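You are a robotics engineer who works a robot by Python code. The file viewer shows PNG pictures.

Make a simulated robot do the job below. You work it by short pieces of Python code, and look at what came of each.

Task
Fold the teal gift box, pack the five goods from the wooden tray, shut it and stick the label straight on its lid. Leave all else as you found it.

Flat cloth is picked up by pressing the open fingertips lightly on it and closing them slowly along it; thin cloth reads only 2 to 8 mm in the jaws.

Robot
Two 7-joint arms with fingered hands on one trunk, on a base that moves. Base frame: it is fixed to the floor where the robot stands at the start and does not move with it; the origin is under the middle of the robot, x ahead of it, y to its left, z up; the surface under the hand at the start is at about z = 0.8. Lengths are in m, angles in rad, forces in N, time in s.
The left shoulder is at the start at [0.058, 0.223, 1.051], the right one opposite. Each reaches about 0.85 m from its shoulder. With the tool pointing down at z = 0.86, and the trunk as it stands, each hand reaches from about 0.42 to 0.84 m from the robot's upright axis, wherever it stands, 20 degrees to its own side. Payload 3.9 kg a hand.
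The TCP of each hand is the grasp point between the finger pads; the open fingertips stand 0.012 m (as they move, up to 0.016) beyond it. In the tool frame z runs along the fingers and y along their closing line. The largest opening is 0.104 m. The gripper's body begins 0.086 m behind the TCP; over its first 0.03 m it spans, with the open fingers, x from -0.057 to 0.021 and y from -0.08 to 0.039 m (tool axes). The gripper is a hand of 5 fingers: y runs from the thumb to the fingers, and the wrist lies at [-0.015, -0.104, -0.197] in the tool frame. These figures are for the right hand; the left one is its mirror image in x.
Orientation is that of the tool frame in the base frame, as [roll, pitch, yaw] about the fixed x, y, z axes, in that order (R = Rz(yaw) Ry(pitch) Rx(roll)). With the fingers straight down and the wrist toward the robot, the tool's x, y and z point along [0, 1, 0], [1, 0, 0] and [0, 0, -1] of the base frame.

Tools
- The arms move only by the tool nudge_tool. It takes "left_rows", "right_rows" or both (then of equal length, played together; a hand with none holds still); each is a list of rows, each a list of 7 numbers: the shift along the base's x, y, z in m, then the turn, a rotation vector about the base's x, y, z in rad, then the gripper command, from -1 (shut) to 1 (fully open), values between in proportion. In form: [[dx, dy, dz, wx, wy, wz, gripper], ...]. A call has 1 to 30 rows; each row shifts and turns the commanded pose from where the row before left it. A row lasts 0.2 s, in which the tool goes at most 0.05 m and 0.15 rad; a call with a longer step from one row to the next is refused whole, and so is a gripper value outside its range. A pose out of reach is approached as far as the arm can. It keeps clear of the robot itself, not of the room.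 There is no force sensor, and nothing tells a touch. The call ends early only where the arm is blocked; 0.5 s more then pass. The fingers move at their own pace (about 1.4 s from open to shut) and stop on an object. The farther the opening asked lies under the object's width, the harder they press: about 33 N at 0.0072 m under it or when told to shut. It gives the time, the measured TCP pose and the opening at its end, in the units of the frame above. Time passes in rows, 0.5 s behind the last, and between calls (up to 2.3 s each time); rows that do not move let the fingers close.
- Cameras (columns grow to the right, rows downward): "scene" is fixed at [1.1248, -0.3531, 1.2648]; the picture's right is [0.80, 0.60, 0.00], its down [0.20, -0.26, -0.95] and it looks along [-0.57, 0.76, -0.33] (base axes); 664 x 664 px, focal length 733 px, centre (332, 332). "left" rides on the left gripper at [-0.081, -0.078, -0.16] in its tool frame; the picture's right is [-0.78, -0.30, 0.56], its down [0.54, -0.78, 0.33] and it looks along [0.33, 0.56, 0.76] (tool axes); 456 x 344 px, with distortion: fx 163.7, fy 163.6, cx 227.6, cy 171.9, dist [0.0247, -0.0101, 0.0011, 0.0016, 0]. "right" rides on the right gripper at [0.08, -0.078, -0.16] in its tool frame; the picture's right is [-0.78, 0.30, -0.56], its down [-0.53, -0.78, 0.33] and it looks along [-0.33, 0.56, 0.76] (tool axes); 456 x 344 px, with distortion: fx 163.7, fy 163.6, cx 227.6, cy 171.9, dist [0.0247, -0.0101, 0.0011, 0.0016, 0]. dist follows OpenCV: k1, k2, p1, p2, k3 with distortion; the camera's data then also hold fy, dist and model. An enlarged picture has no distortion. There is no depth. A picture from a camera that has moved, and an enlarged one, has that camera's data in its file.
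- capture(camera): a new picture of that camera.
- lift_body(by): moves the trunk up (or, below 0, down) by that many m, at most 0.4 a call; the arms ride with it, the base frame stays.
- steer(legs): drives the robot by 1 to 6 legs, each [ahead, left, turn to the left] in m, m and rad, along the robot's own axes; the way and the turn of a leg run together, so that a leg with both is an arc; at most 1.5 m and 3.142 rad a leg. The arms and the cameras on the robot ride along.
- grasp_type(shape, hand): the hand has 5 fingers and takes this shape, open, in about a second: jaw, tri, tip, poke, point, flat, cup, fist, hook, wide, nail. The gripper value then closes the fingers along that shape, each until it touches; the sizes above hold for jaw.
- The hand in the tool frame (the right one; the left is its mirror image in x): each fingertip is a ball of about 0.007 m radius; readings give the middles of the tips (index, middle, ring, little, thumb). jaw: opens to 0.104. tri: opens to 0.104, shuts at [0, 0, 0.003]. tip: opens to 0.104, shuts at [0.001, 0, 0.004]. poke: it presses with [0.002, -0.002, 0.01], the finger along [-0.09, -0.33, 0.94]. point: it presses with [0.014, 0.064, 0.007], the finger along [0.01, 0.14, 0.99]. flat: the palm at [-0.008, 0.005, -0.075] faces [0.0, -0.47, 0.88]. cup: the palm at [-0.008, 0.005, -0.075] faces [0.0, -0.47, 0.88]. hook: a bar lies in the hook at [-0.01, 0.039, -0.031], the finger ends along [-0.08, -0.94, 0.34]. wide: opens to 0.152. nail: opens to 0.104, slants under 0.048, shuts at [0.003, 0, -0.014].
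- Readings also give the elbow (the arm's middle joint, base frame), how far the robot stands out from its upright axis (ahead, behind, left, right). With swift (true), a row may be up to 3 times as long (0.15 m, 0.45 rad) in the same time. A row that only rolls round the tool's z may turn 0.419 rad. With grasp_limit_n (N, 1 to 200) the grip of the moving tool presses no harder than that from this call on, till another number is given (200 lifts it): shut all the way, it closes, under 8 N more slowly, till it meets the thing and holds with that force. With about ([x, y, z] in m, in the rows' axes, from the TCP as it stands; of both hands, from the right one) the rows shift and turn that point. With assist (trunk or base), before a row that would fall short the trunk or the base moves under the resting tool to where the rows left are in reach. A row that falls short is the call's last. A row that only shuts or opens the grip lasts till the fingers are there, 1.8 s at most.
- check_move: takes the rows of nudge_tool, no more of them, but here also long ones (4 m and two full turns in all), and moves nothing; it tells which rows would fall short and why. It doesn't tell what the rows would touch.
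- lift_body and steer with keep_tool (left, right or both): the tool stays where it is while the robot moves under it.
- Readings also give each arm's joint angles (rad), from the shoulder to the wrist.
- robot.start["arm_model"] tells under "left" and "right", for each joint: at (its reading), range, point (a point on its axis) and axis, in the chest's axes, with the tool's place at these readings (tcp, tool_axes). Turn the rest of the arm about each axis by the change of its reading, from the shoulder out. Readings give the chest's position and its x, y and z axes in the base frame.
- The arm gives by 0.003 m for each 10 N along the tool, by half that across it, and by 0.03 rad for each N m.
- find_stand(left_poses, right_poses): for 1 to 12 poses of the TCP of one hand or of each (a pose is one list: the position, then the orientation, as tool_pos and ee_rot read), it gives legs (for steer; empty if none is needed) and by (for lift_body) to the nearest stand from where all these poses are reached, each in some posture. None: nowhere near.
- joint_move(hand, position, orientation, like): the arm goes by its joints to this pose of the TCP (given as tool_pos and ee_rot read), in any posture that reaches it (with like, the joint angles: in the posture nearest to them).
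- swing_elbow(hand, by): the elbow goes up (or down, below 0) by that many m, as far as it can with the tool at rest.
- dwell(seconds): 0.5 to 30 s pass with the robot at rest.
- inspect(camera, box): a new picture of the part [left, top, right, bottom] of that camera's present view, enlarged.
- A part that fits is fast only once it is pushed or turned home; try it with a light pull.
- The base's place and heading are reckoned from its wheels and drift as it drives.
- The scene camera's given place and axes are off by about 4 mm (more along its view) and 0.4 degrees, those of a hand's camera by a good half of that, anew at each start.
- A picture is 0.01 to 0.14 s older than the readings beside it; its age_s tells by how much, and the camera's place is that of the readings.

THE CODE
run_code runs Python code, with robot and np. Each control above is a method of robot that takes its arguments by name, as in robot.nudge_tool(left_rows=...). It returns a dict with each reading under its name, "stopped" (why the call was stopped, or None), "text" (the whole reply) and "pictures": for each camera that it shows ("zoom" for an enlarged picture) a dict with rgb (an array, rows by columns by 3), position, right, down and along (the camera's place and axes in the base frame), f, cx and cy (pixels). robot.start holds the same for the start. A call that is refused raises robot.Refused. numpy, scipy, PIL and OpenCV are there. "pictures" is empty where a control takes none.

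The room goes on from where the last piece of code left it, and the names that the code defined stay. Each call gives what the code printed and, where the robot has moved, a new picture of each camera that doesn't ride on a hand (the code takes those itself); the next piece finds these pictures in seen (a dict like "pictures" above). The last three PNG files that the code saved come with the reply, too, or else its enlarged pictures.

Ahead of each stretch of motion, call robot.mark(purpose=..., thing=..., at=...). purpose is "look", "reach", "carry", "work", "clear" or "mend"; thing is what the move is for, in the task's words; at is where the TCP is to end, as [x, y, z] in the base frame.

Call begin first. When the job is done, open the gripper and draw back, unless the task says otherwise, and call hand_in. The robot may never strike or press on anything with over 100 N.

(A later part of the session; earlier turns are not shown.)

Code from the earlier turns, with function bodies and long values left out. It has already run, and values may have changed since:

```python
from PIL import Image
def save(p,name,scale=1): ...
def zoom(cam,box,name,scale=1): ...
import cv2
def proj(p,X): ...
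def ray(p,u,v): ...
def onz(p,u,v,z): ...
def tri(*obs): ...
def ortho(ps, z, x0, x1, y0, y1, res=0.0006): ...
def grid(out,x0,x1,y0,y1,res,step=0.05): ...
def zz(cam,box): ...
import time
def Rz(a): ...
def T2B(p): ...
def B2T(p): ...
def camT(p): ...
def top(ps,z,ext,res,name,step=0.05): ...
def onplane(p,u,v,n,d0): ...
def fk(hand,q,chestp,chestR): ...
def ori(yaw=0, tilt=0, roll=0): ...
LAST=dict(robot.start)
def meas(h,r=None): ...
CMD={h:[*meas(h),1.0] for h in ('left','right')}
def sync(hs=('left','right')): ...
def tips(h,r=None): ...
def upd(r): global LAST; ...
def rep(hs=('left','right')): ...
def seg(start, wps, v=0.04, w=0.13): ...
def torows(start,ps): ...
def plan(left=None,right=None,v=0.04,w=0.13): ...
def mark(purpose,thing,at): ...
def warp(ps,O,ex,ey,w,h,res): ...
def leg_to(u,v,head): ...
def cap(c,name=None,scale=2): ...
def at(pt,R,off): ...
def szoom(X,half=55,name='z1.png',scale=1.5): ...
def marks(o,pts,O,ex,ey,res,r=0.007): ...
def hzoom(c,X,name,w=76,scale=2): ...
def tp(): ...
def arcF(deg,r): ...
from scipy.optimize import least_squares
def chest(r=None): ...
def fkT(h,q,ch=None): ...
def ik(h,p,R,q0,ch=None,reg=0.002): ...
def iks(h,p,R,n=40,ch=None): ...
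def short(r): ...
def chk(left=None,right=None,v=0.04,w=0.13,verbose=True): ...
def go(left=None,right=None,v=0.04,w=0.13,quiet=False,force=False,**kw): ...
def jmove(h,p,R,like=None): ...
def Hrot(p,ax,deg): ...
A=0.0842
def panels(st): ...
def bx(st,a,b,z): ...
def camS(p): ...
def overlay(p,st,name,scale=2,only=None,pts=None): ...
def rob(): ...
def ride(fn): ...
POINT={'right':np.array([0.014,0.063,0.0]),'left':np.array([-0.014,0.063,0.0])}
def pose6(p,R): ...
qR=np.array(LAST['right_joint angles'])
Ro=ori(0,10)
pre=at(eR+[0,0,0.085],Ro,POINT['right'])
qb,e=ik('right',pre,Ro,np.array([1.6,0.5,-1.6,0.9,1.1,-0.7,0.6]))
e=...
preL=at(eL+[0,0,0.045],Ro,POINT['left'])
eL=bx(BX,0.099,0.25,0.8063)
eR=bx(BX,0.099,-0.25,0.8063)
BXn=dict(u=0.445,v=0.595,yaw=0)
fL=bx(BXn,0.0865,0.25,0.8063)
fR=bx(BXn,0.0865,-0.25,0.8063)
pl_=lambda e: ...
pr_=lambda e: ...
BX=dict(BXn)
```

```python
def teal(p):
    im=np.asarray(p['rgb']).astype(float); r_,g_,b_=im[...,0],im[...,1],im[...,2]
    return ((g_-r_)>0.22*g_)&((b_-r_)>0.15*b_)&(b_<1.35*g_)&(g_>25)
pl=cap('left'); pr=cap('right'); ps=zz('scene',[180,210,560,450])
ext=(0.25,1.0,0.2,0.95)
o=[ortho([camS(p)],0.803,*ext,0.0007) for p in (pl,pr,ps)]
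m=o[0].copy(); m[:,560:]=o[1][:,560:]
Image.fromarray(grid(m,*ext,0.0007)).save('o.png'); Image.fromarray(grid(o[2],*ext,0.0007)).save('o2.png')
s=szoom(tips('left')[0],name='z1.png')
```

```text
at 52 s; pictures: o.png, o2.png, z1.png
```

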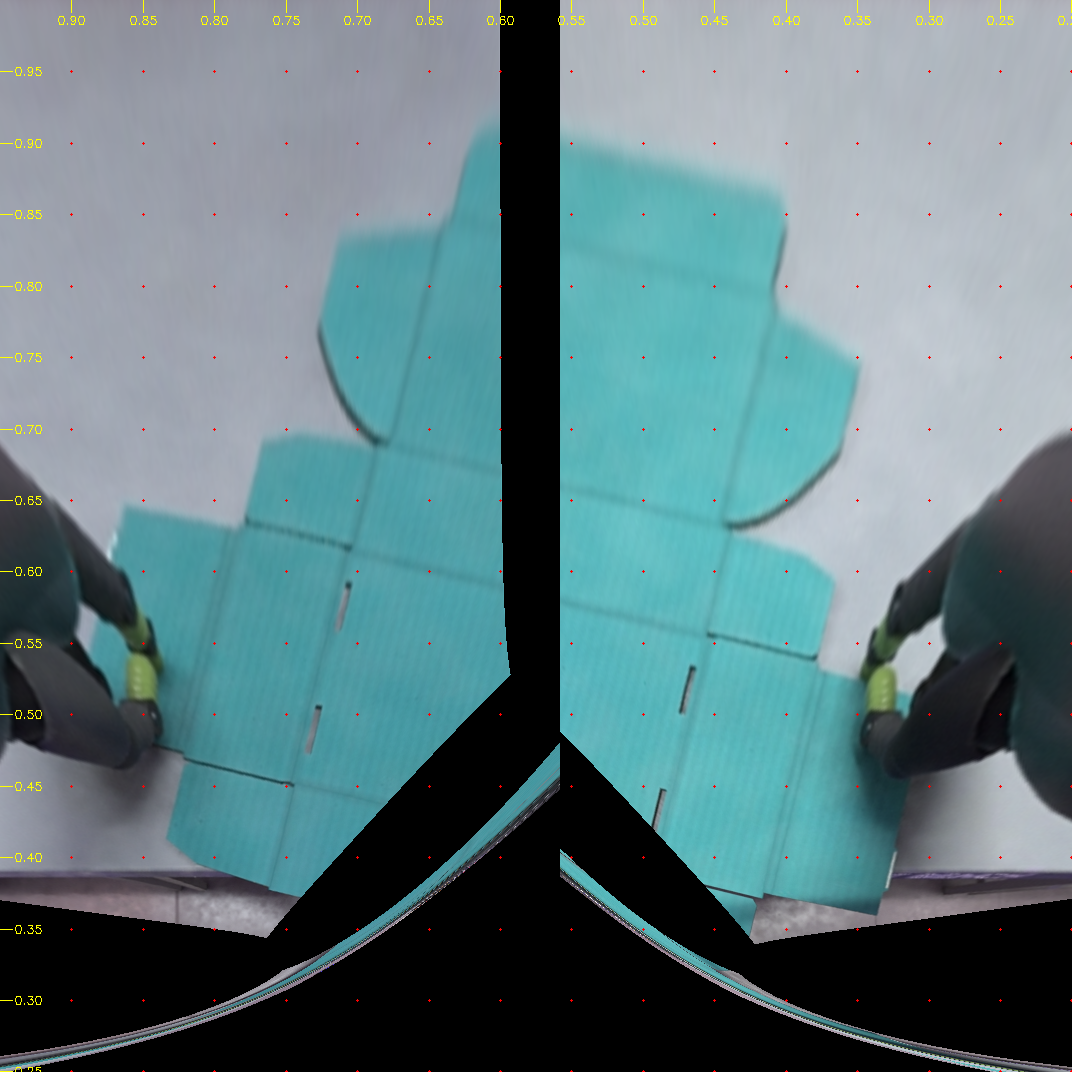

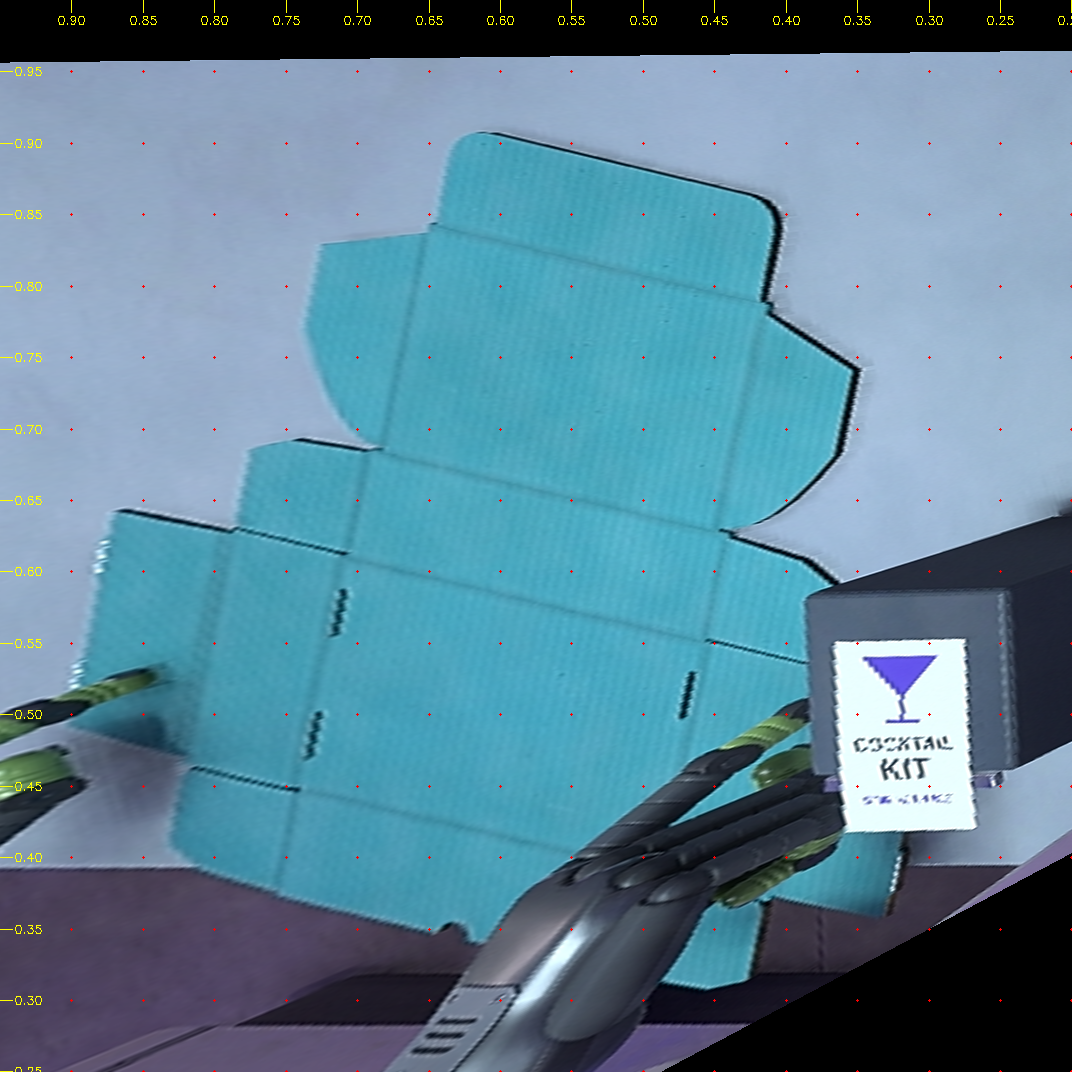

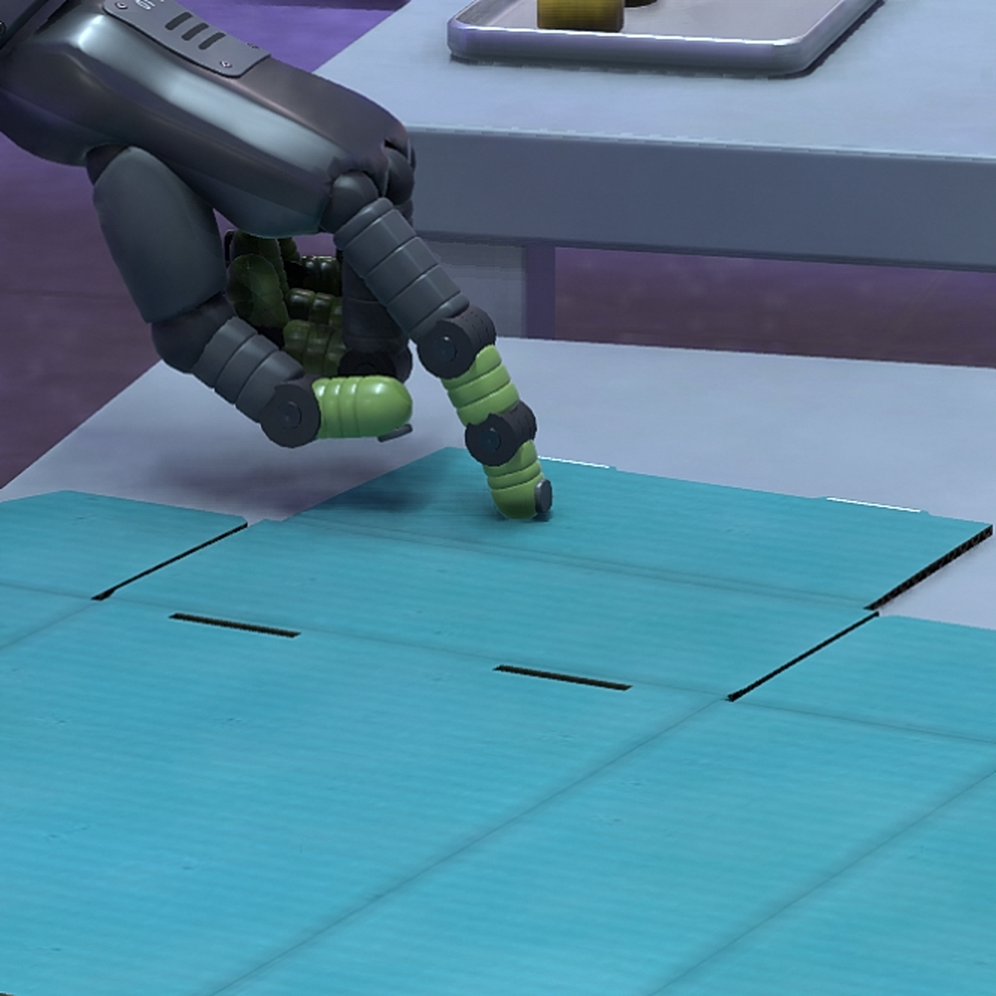

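```python
BX=dict(u=0.5025,v=0.600,yaw=-13.4)
eL=bx(BX,0.097,0.25,0.803); fL=np.array([0.5315,0.842,0.8025])
t0=tips('left')[0]
mark('mend','teal gift box',pl_(fL))
go(left=[(pl_(t0+[0.01,0,0.014]),Ro,None,1),(pl_(eL+[0,0,0.018]),Ro,None,4),(pl_(eL),Ro,None,3),(pl_(eL+[-0.013,0.003,0]),Ro,None,2),(pl_(fL),Ro,None,8)]); tp()
BX=dict(u=0.445,v=0.59,yaw=0)
pl=cap('left'); pr=cap('right')
o=[ortho([camS(p)],0.803,*ext,0.0007) for p in (pl,pr)]
m=o[0].copy(); m[:,520:]=o[1][:,520:]
Image.fromarray(grid(m,*ext,0.0007)).save('o.png')
overlay(zz('scene',[160,210,520,450]),BX,'z1.png',1.5)
```

```text
t 55.7 stopped: None
left pos [0.4691 0.855  0.7921] err mm [-0.3 -1.   0.5] rot err [ 0.001 -0.005  0.003] w 0.0 elbow [0.11 1.06 1.06] q [ 1.82  0.97 -1.93  1.77  0.75 -0.79  1.21]
left idx [-0.0141, 0.0635, 0.0006] thumb [-0.0183, 0.0306, -0.0278] | world [0.5318 0.8411 0.8028] [0.4943 0.8368 0.8249]
right idx [0.0132, 0.0629, -0.0002] thumb [0.0175, 0.0304, -0.0275] | world [0.53   0.3425 0.805 ] [0.4934 0.3468 0.8263]
at 56 s; pictures: scene, o.png, z1.png
```

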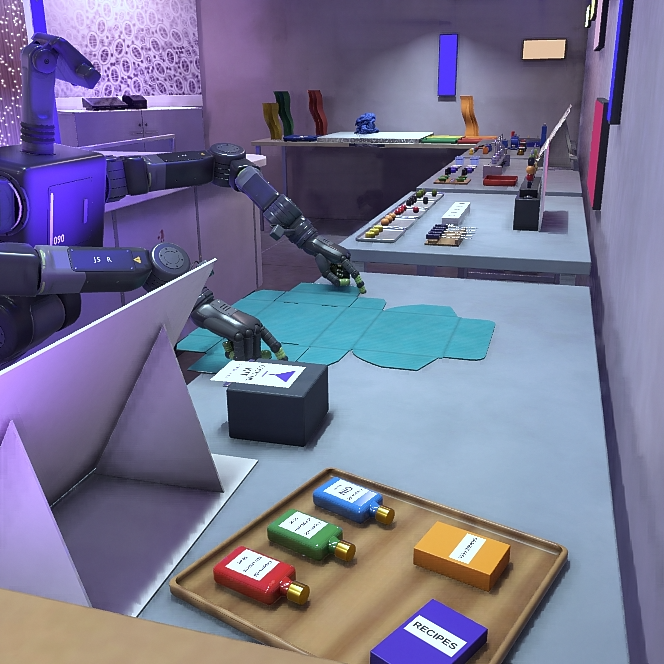

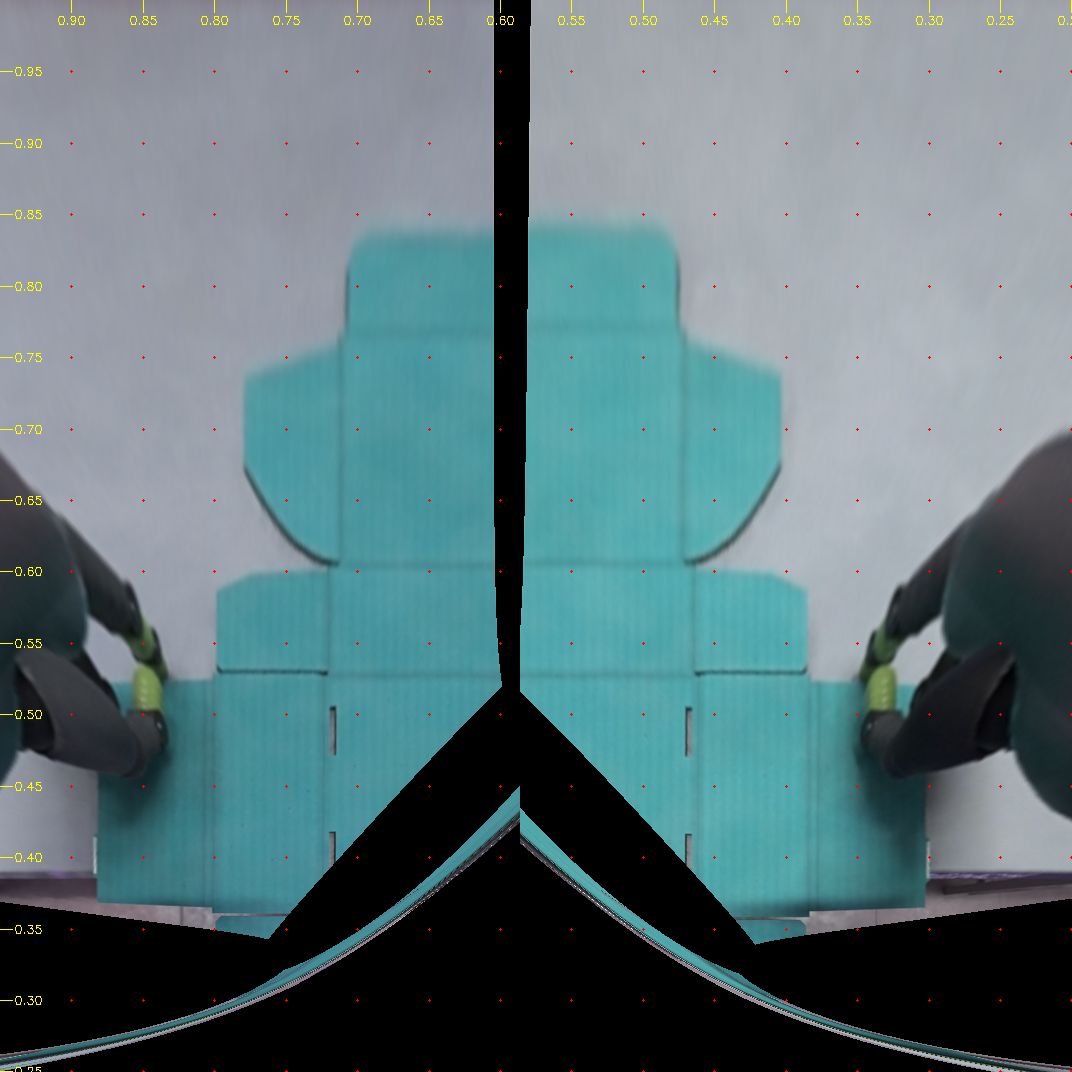

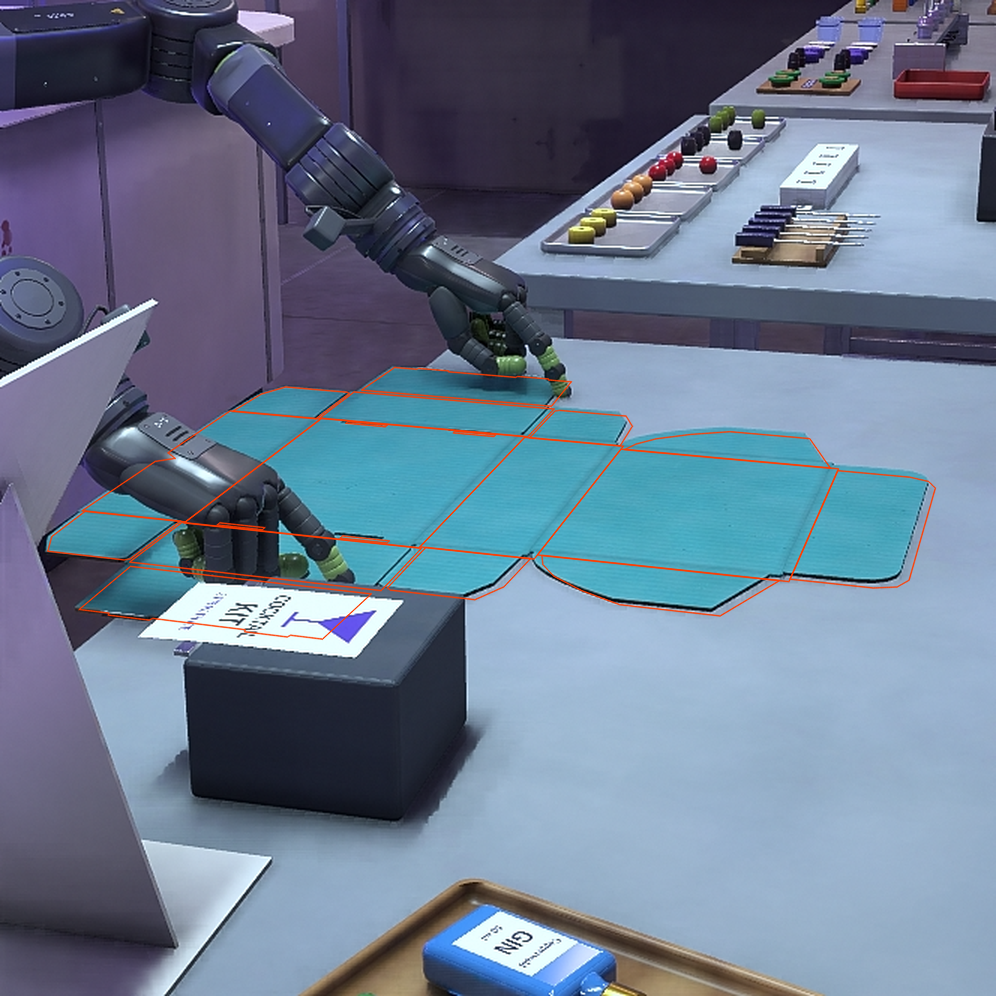

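```python
BX=dict(u=0.4435,v=0.5925,yaw=0)
THUMB=np.array([0,-0.06,0.002])
RL=ori(-75,0)
hold=bx(BX,0.015,0.035,0.8045)
def thumbF(deg,r=0.063,b=-0.05): 
    a=np.radians(deg); return bx(BX,-A-r*np.cos(a),b,0.802+r*np.sin(a))
RF=ori(5,42)
pre=bx(BX,-A-0.078-0.016,-0.05,0.80)
L1=[(CMD['left'][0]+[0.004,0,0.035],None,None,1),(at(hold+[0,0,0.03],RL,POINT['left']),RL,None),(at(hold,RL,POINT['left']),RL,None,3)]
R1=[(CMD['right'][0]+[0.004,0,0.03],None,None,1),(at(pre+[0.02,-0.02,0.045],RF,THUMB),RF,None),(at(pre+[0,0,0.005],RF,THUMB),RF,None),(at(thumbF(-24,0.078),RF,THUMB),RF,None)]
R2=[(at(thumbF(d),ori(5,42-max(0,d-30)*0.25),THUMB),ori(5,42-max(0,d-30)*0.25),None,1) for d in range(-15,106,10)]
chk(L1,R1+R2)
for w_ in R1[1:]+R2[::4]:
    q,e=ik('right',w_[0],w_[1],np.array(LAST['right_joint angles'])); print(q.round(2),round(e,4),fkT('right',q)[2][[3,5]].round(2).tolist())
```

```text
25 rows; every row is in reach
[ 1.45  0.52 -1.68  2.42 -0.17 -1.85  1.6 ] 0.0001 [[0.21, 0.2, 0.96], [0.12, 0.49, 0.96]]
[ 1.34  0.43 -1.76  2.37 -0.32 -1.91  1.61] 0.0001 [[0.21, 0.23, 0.93], [0.1, 0.51, 0.92]]
[ 1.27  0.47 -1.77  2.26 -0.38 -1.78  1.65] 0.0001 [[0.2, 0.22, 0.91], [0.12, 0.51, 0.89]]
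[ 1.32  0.47 -1.75  2.26 -0.32 -1.77  1.64] 0.0001 [[0.21, 0.22, 0.92], [0.13, 0.51, 0.9]]
[ 1.42  0.47 -1.69  2.32 -0.19 -1.81  1.61] 0.0 [[0.22, 0.22, 0.95], [0.14, 0.51, 0.95]]
[ 1.59  0.49 -1.6   2.22  0.18 -1.67  1.61] 0.0 [[0.23, 0.21, 1.0], [0.19, 0.51, 1.0]]
[ 1.68  0.49 -1.58  2.    0.46 -1.47  1.52] 0.0 [[0.23, 0.22, 1.03], [0.26, 0.52, 1.03]]
at 56 s; pictures: scene
```

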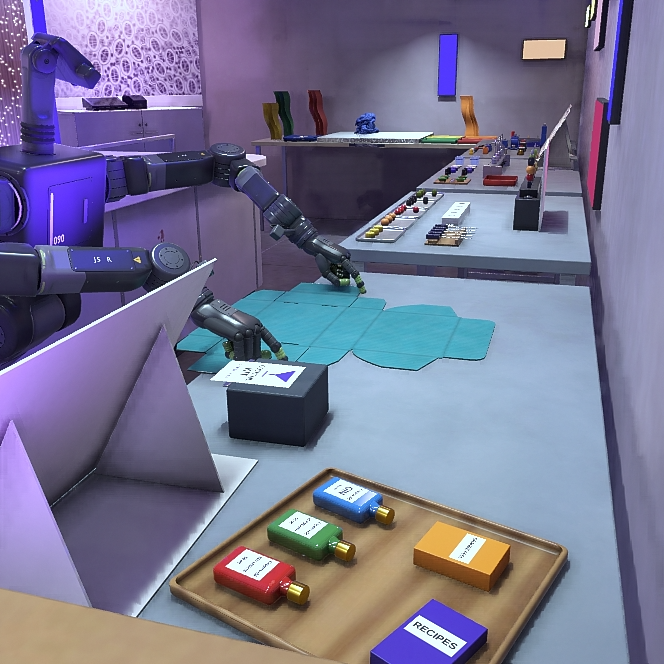

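```python
def thumbF(deg,r=0.063,b=-0.065): 
    a=np.radians(deg); return bx(BX,-A-r*np.cos(a),b,0.802+r*np.sin(a))
RF=ori(20,42)
pre=bx(BX,-A-0.078-0.016,-0.065,0.80)
mark('reach','front wall of the gift box',at(thumbF(-24,0.076),RF,THUMB))
go(left=L1,right=[(CMD['right'][0]+[0.004,0,0.03],None,None,1),(at(pre+[0.03,-0.03,0.05],RF,THUMB),RF,None,9)]); tp()
r=upd(robot.grasp_type(shape='jaw',hand='right')); CMD['right'][2]=1
go(right=[(at(pre+[0,0,0.005],RF,THUMB),RF,1),(at(thumbF(-24,0.076),RF,THUMB),RF,1,2)]); tp()
pr=cap('right'); pl=cap('left'); overlay(pr,BX,'z2.png'); overlay(pl,BX,'z3.png')
```

```text
t 59.4 stopped: None
left pos [0.4538 0.689  0.807 ] err mm [-1.9 -2.9  2.5] rot err [-0.009 -0.001 -0.005] w 0.0 elbow [0.19 0.96 1.05] q [ 1.72  0.59 -1.69  1.28  2.07 -0.95 -0.84]
right pos [0.3365 0.5118 0.8919] err mm [ 0.6 -0.5  0.3] rot err [-0.006  0.004 -0.003] w 0.0959 elbow [0.16 0.13 0.98] q [ 1.45  0.83 -1.64  2.47 -0.15 -1.34  1.54]
left idx [-0.0136, 0.0631, 0.0007] thumb [-0.0183, 0.0306, -0.0278] | world [0.4567 0.6245 0.8069] [0.4439 0.655  0.8351]
right idx [0.0132, 0.0629, -0.0002] thumb [0.0175, 0.0304, -0.0275] | world [0.3761 0.5402 0.9338] [0.3347 0.5299 0.9326]
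t 62.7 stopped: None
right pos [0.3277 0.5432 0.8145] err mm [-2.8  0.9  1.8] rot err [-0.006  0.004 -0.003] w 0.0967 elbow [0.17 0.16 0.93] q [ 1.27  0.68 -1.75  2.34 -0.41 -1.38  1.61]
left idx [-0.0136, 0.0631, 0.0007] thumb [-0.0183, 0.0306, -0.0278] | world [0.4569 0.624  0.8072] [0.444  0.6546 0.8353]
right idx [0.0056, 0.0557, 0.0041] thumb [0.0004, -0.0599, 0.001] | world [0.3675 0.5636 0.8485] [0.2862 0.5284 0.7739]
at 63 s; pictures: scene, z2.png, z3.png
```

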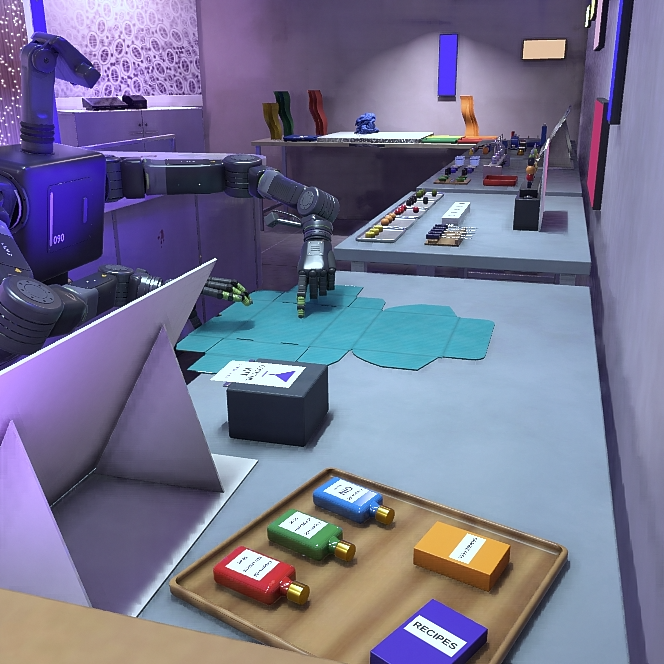

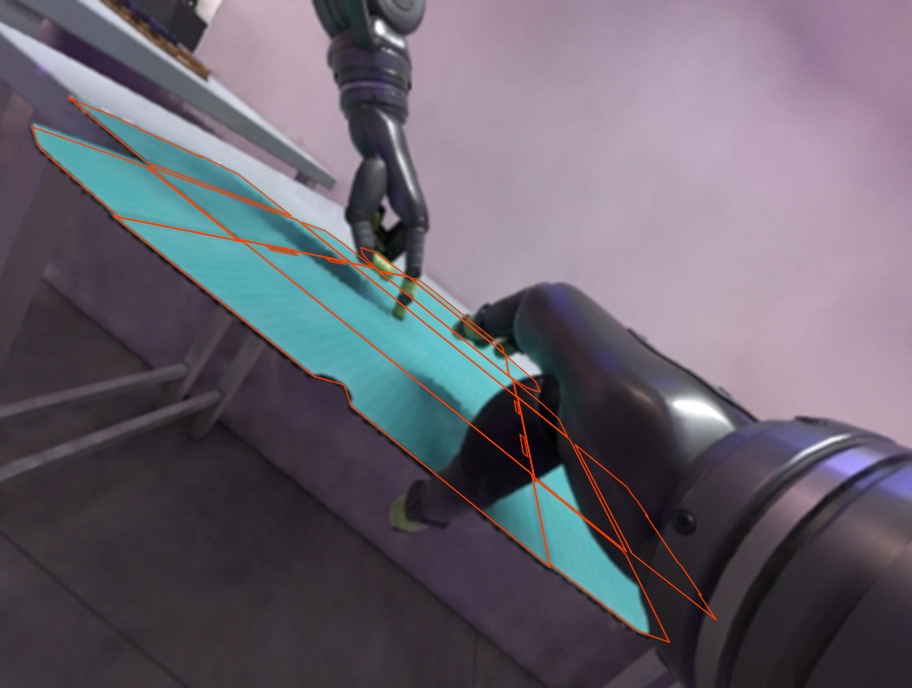

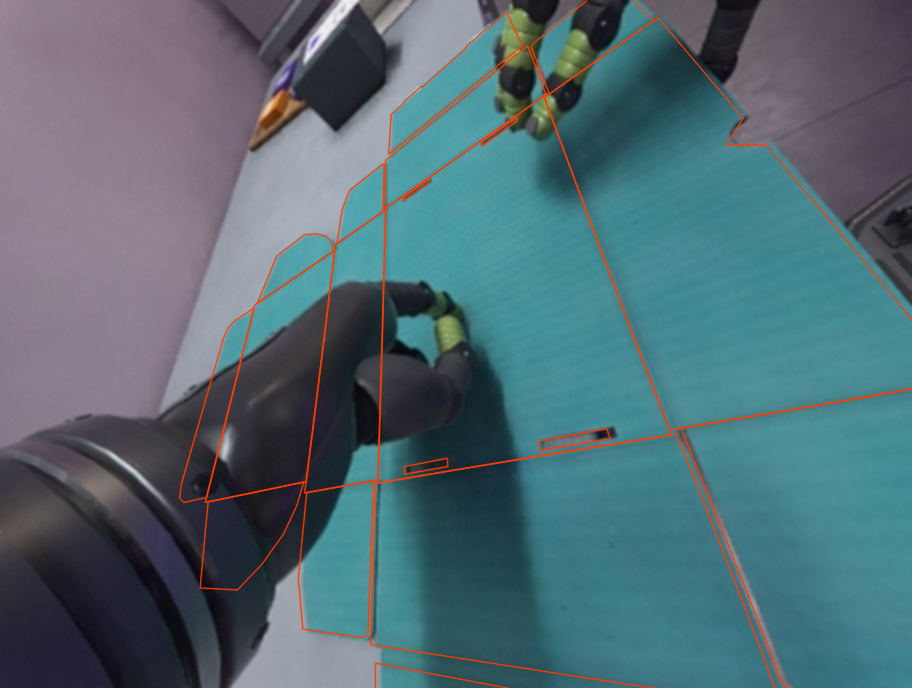

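```python
def RFd(d): return ori(20-max(0,d)*0.15,42-max(0,d-30)*0.25)
def wF(d,r=0.063): return (at(thumbF(d,r),RFd(d),THUMB),RFd(d),None,1)
mark('work','front wall of the gift box',wF(100)[0])
go(left=[(CMD['left'][0]+[0,0,-0.0015],None,None,1)],right=[wF(-19,0.070),wF(-12,0.066)]+[wF(d) for d in range(0,101,10)]); tp()
BX['F']=109.5
pr=cap('right'); pl=cap('left'); overlay(pr,BX,'z2.png'); overlay(pl,BX,'z3.png'); overlay(zz('scene',[160,210,400,450]),BX,'z1.png',1.5)
```

```text
t 66.6 stopped: None
left pos [0.4564 0.6878 0.8073] err mm [ 0.6 -4.2  4.3] rot err [-0.019 -0.005  0.005] w 0.0 elbow [0.19 0.96 1.04] q [ 1.72  0.59 -1.69  1.28  2.07 -0.94 -0.83]
right pos [0.4213 0.5313 0.8919] err mm [-2.5 -0.8  1.2] rot err [-0.001  0.008  0.003] w 0.0951 elbow [0.22 0.2  1.  ] q [ 1.54  0.54 -1.43  2.07  0.39 -1.52  1.41]
left idx [-0.0151, 0.0611, 0.0006] thumb [-0.0183, 0.0306, -0.0278] | world [0.4579 0.6249 0.8079] [0.4466 0.654  0.8357]
right idx [0.006, 0.0571, 0.0021] thumb [-0.0004, -0.0594, 0.0007] | world [0.4736 0.5421 0.9132] [0.3676 0.5261 0.8671]
at 68 s; pictures: scene, z2.png, z3.png, z1.png
```

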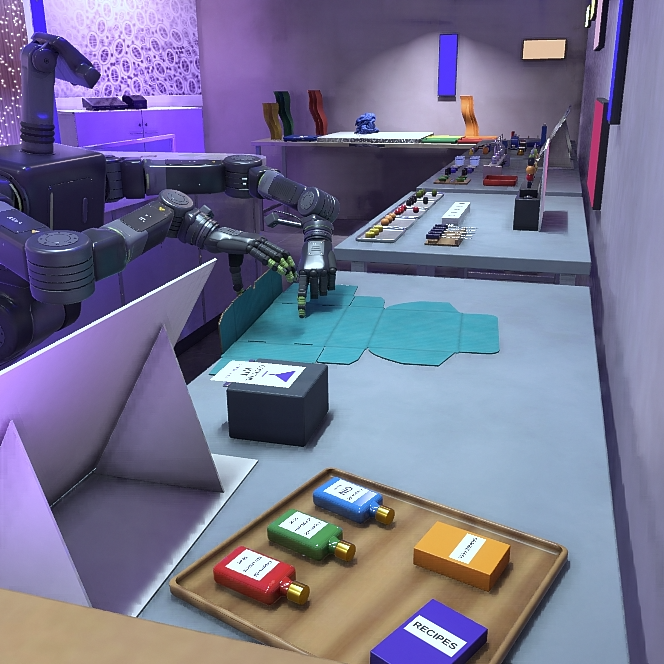

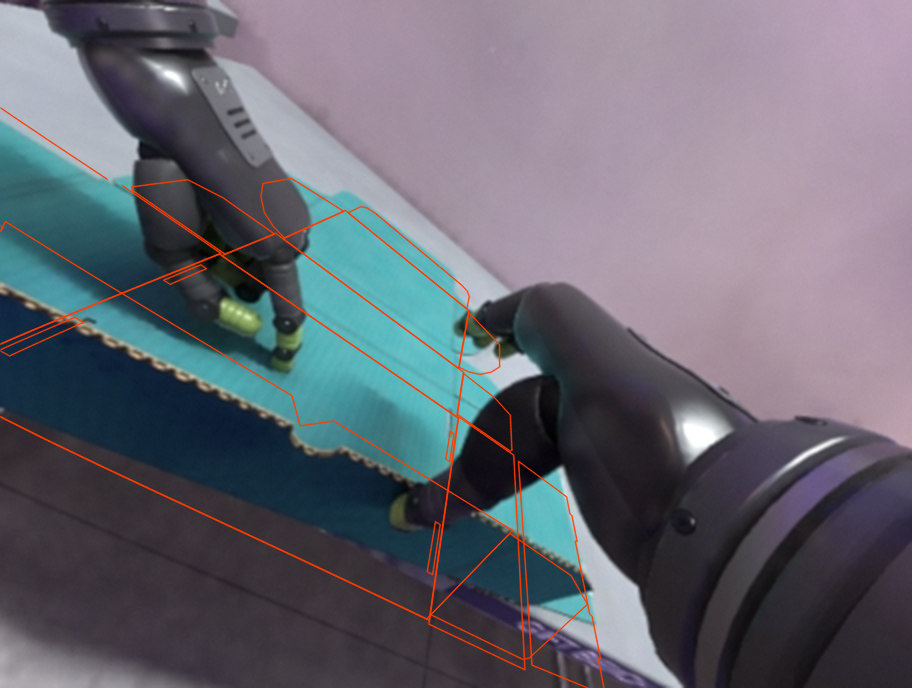

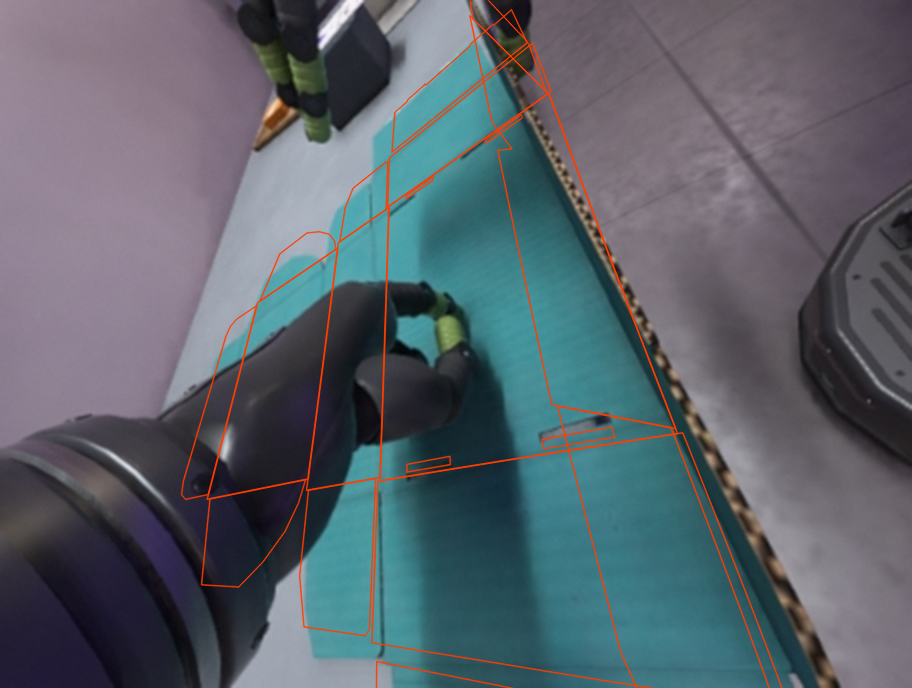

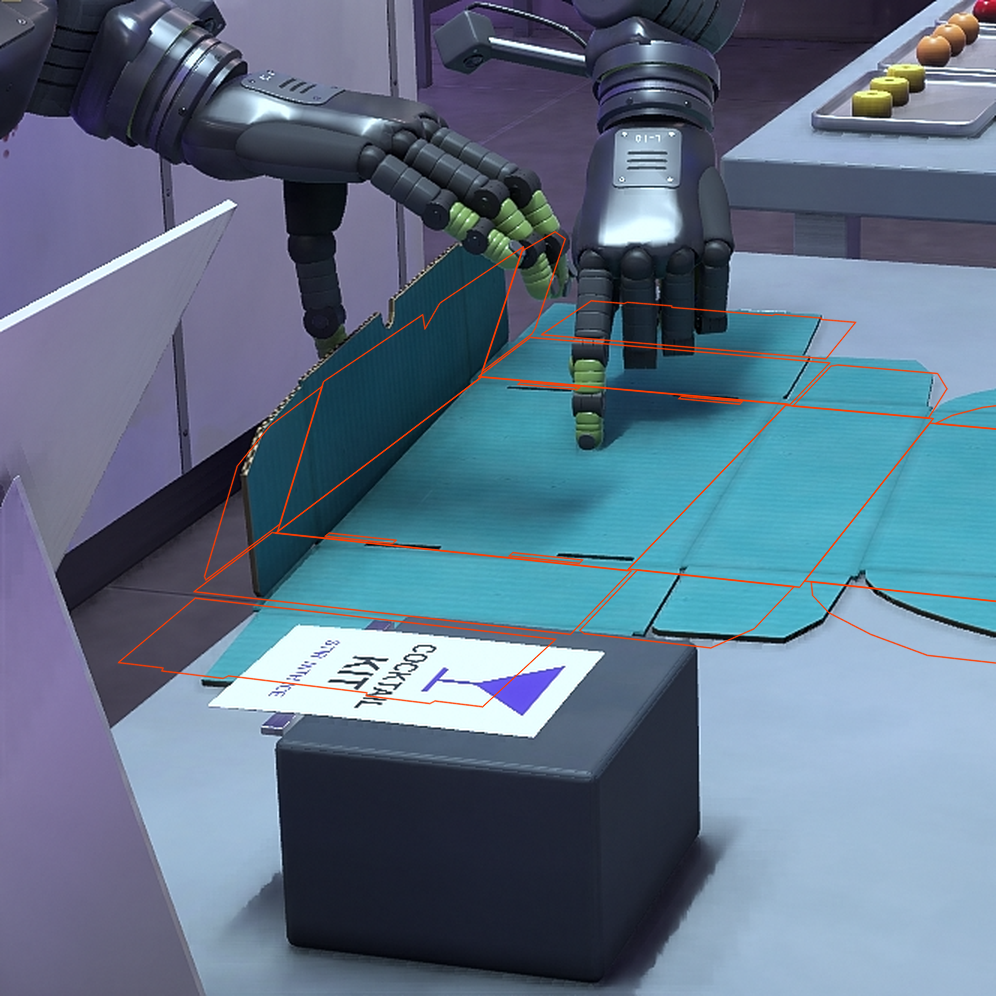

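```python
from scipy.spatial import cKDTree
def cpts(p,maxn=700):
    m=teal(p).astype(np.uint8); m=cv2.morphologyEx(m,cv2.MORPH_OPEN,np.ones((2,2),np.uint8))
    n,lab,stt,_=cv2.connectedComponentsWithStats(m); m=np.isin(lab,[i for i in range(1,n) if stt[i,4]>150]).astype(np.uint8)
    cs,_=cv2.findContours(m,cv2.RETR_LIST,cv2.CHAIN_APPROX_NONE)
    if not cs: return np.zeros((0,2))
    P_=np.concatenate([c[:,0] for c in cs if len(c)>8]).astype(float); h,w_=m.shape
    P_=P_[(P_[:,0]>2)&(P_[:,0]<w_-3)&(P_[:,1]>2)&(P_[:,1]<h-3)]
    return P_[::max(1,len(P_)//maxn)]
def segs(st):
    S=[]
    for n,poly in panels(st).items():
        for i in range(len(poly)): S.append((poly[i],poly[(i+1)%len(poly)]))
    return np.array(S)
def fit(pics,st,keys,scales=(0.012,0.005,0.002),sfree=True,verbose=True):
    obs=[]
    for p in pics:
        q=camS(p); uv=cpts(p)
        if len(uv)==0: continue
        D=np.array([ray(q,a,b)[1] for a,b in uv]); obs.append((np.array(q['position']),D,q['position'][2]>1.26 and abs(q['position'][0]-0.93)<0.02))
    sc=np.array([0.01 if k in('u','v','dz') else 2.0 for k in keys]); x0=np.array([st.get(k,0.) for k in keys])
    def dists(x):
        s=dict(st); s.update(zip(keys,x0+x[:len(keys)]*sc)); S=segs(s); out=[]
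        for o,D,isS in obs:
            o=o+(x[-3:]*0.01 if isS else 0)
            P0=S[:,0]-o; E=S[:,1]-S[:,0]
            de=D@E.T; dp=D@P0.T; ee=(E*E).sum(1); pe=(P0*E).sum(1); pp=(P0*P0).sum(1)
            t=np.clip((dp*de-pe)/np.maximum(ee-de*de,1e-12),0,1)
            d2=pp+2*t*pe+t*t*ee-(dp+t*de)**2; d2[dp+t*de<0.02]=1
            out.append(np.sqrt(np.maximum(d2.min(1),1e-12)))
        return s,out
    x=np.zeros(len(keys)+3)
    for c in scales:
        f=lambda x:np.r_[np.concatenate([np.sqrt(np.log1p((d/c)**2)) for d in dists(x)[1]]),x[-3:]*(4 if sfree else 100),x[:-3]*0.03]
        x=least_squares(f,x,diff_step=None,x_scale=1.0,max_nfev=25,method='trf',jac='2-point').x
    s,out=dists(x)
    if verbose: print({k:round(float(s[k]),4 if k in('u','v','dz') else 1) for k in keys},'inliers',[round(float((d<0.003).mean()),2) for d in out],'scene off',(x[-3:]*10).round(1))
    return s
def look(box=(150,130,510,490)):
    global pl,pr,ps
    pl=cap('left'); pr=cap('right'); ps=zz('scene',box); return [pl,pr,ps]
def show(st=None):
    st=st or BX; overlay(ps,st,'z1.png',1.5); overlay(pl,st,'z2.png'); overlay(pr,st,'z3.png')
BX.update(F=88,yaw=5,u=0.447)
t0=time.time(); BX=fit(look(),BX,['u','v','yaw','F']); print(time.time()-t0); show()
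```

```text
{'u': 0.4562, 'v': 0.5935, 'yaw': 6.2, 'F': 90.2} inliers [0.51, 0.49, 0.69] scene off [ 2.5  0.6 -0.8]
14.429237842559814
at 70 s; pictures: z1.png, z2.png, z3.png
```

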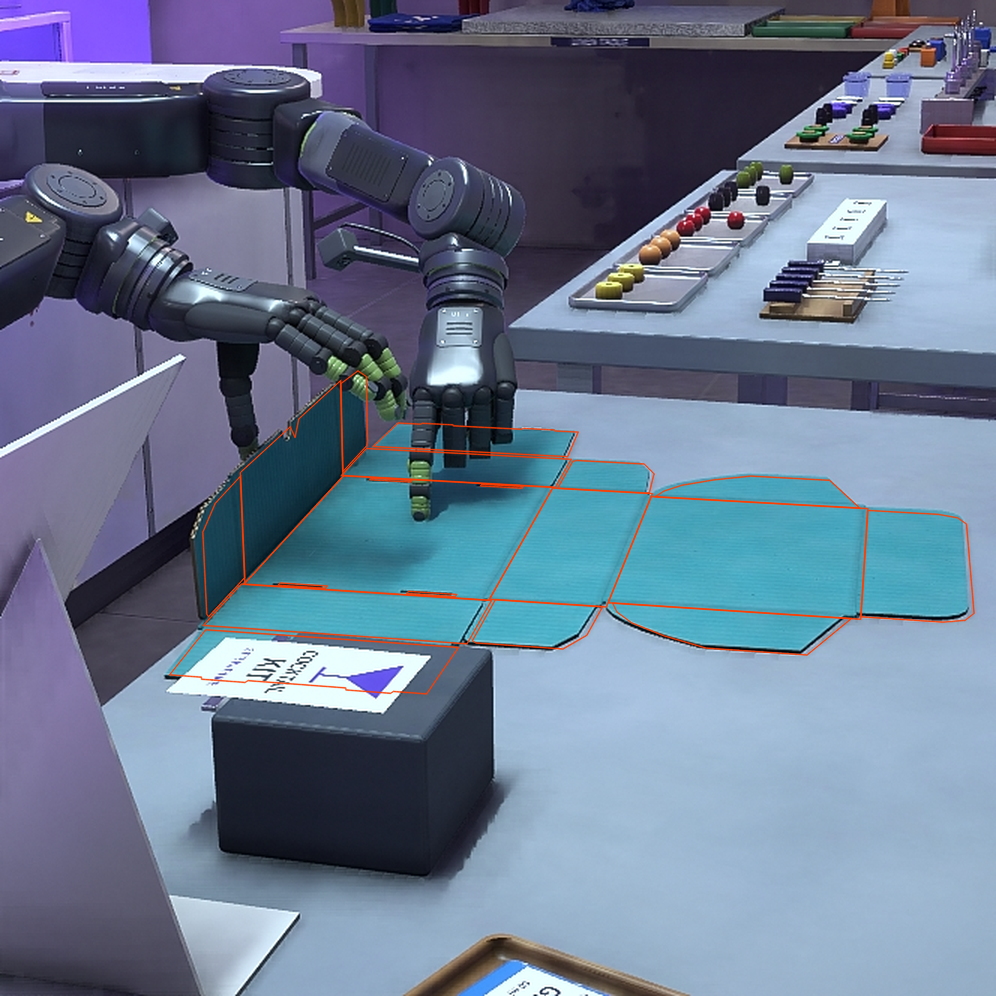

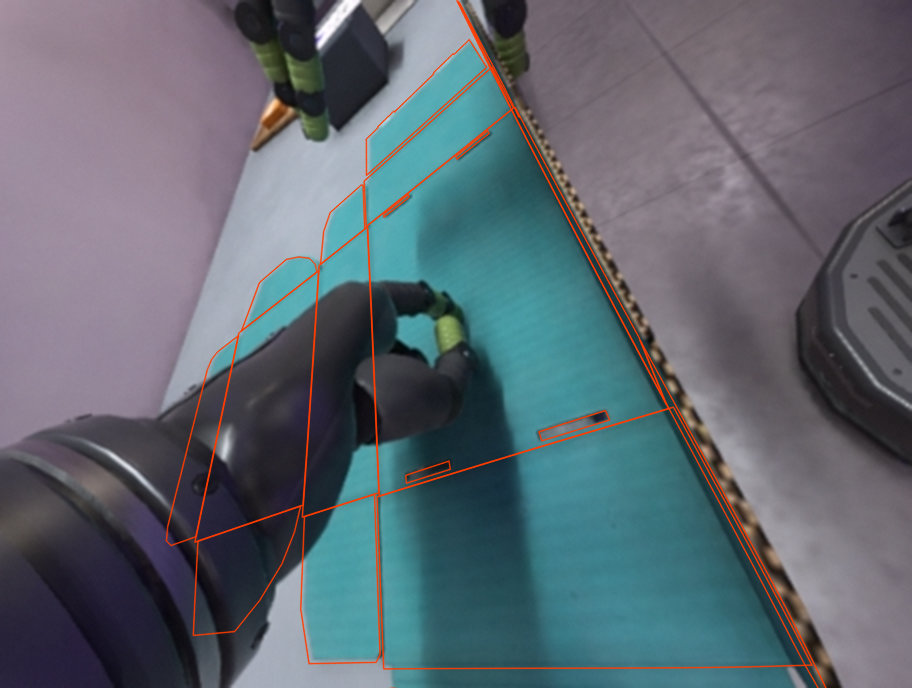

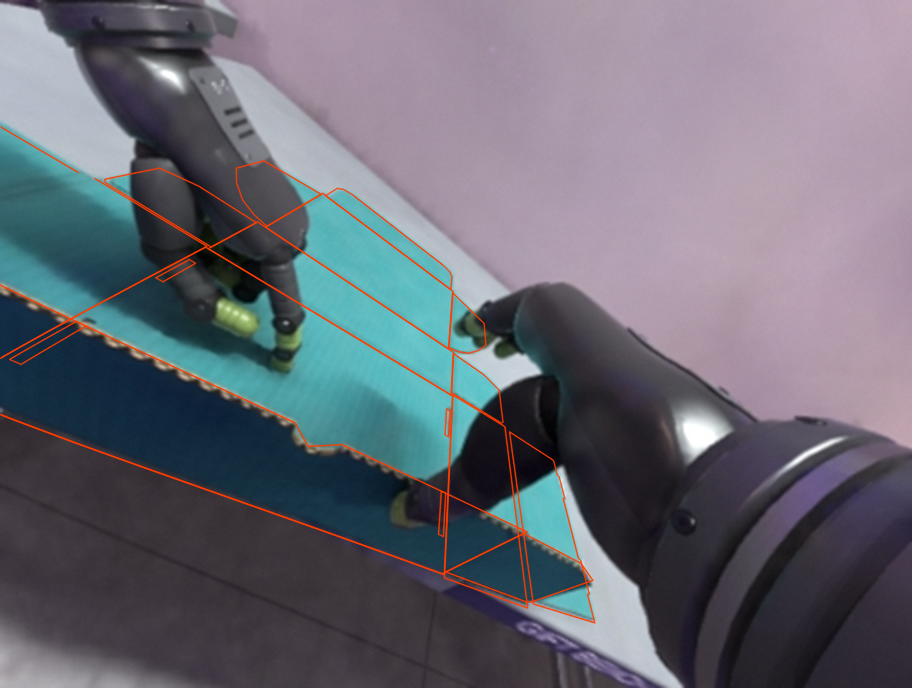

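```python
def gcmd(w): return 2*w/0.104-1
def wallF(deg,r=0.05,b=-0.035):
    a=np.radians(deg); return bx(BX,-A-r*np.cos(a),b,0.802+r*np.sin(a)), ori(BX['yaw'],90-deg)
p_,R_=wallF(82)
mark('reach','front wall of the gift box',p_)
go(right=[(p_+[0,0,0.012],R_,gcmd(0.06),4),(p_,R_,gcmd(0.045),2)]); tp()
BX['F']=75; BX=fit(look(),BX,['u','v','yaw','F']); show()
```

```text
t 72.1 stopped: None
right pos [0.3685 0.5481 0.8523] err mm [-0.9 -0.7  0.8] rot err [-0.005  0.006  0.002] w 0.0385 elbow [0.23 0.22 0.99] q [ 1.52  0.48 -1.39  2.06  0.66 -1.62  1.39]
left idx [-0.0139, 0.0633, 0.0001] thumb [-0.0183, 0.0306, -0.0278] | world [0.459  0.6227 0.8075] [0.4461 0.6536 0.8349]
right idx [0.0053, 0.0261, 0.0046] thumb [0.0001, -0.0237, 0.0034] | world [0.3942 0.5563 0.8512] [0.3456 0.5456 0.8458]
{'u': 0.444, 'v': 0.5898, 'yaw': 6.4, 'F': 75.4} inliers [0.39, 0.41, 0.52] scene off [-9.7  4.8 -3.6]
at 73 s; pictures: scene, z1.png, z2.png, z3.png
```

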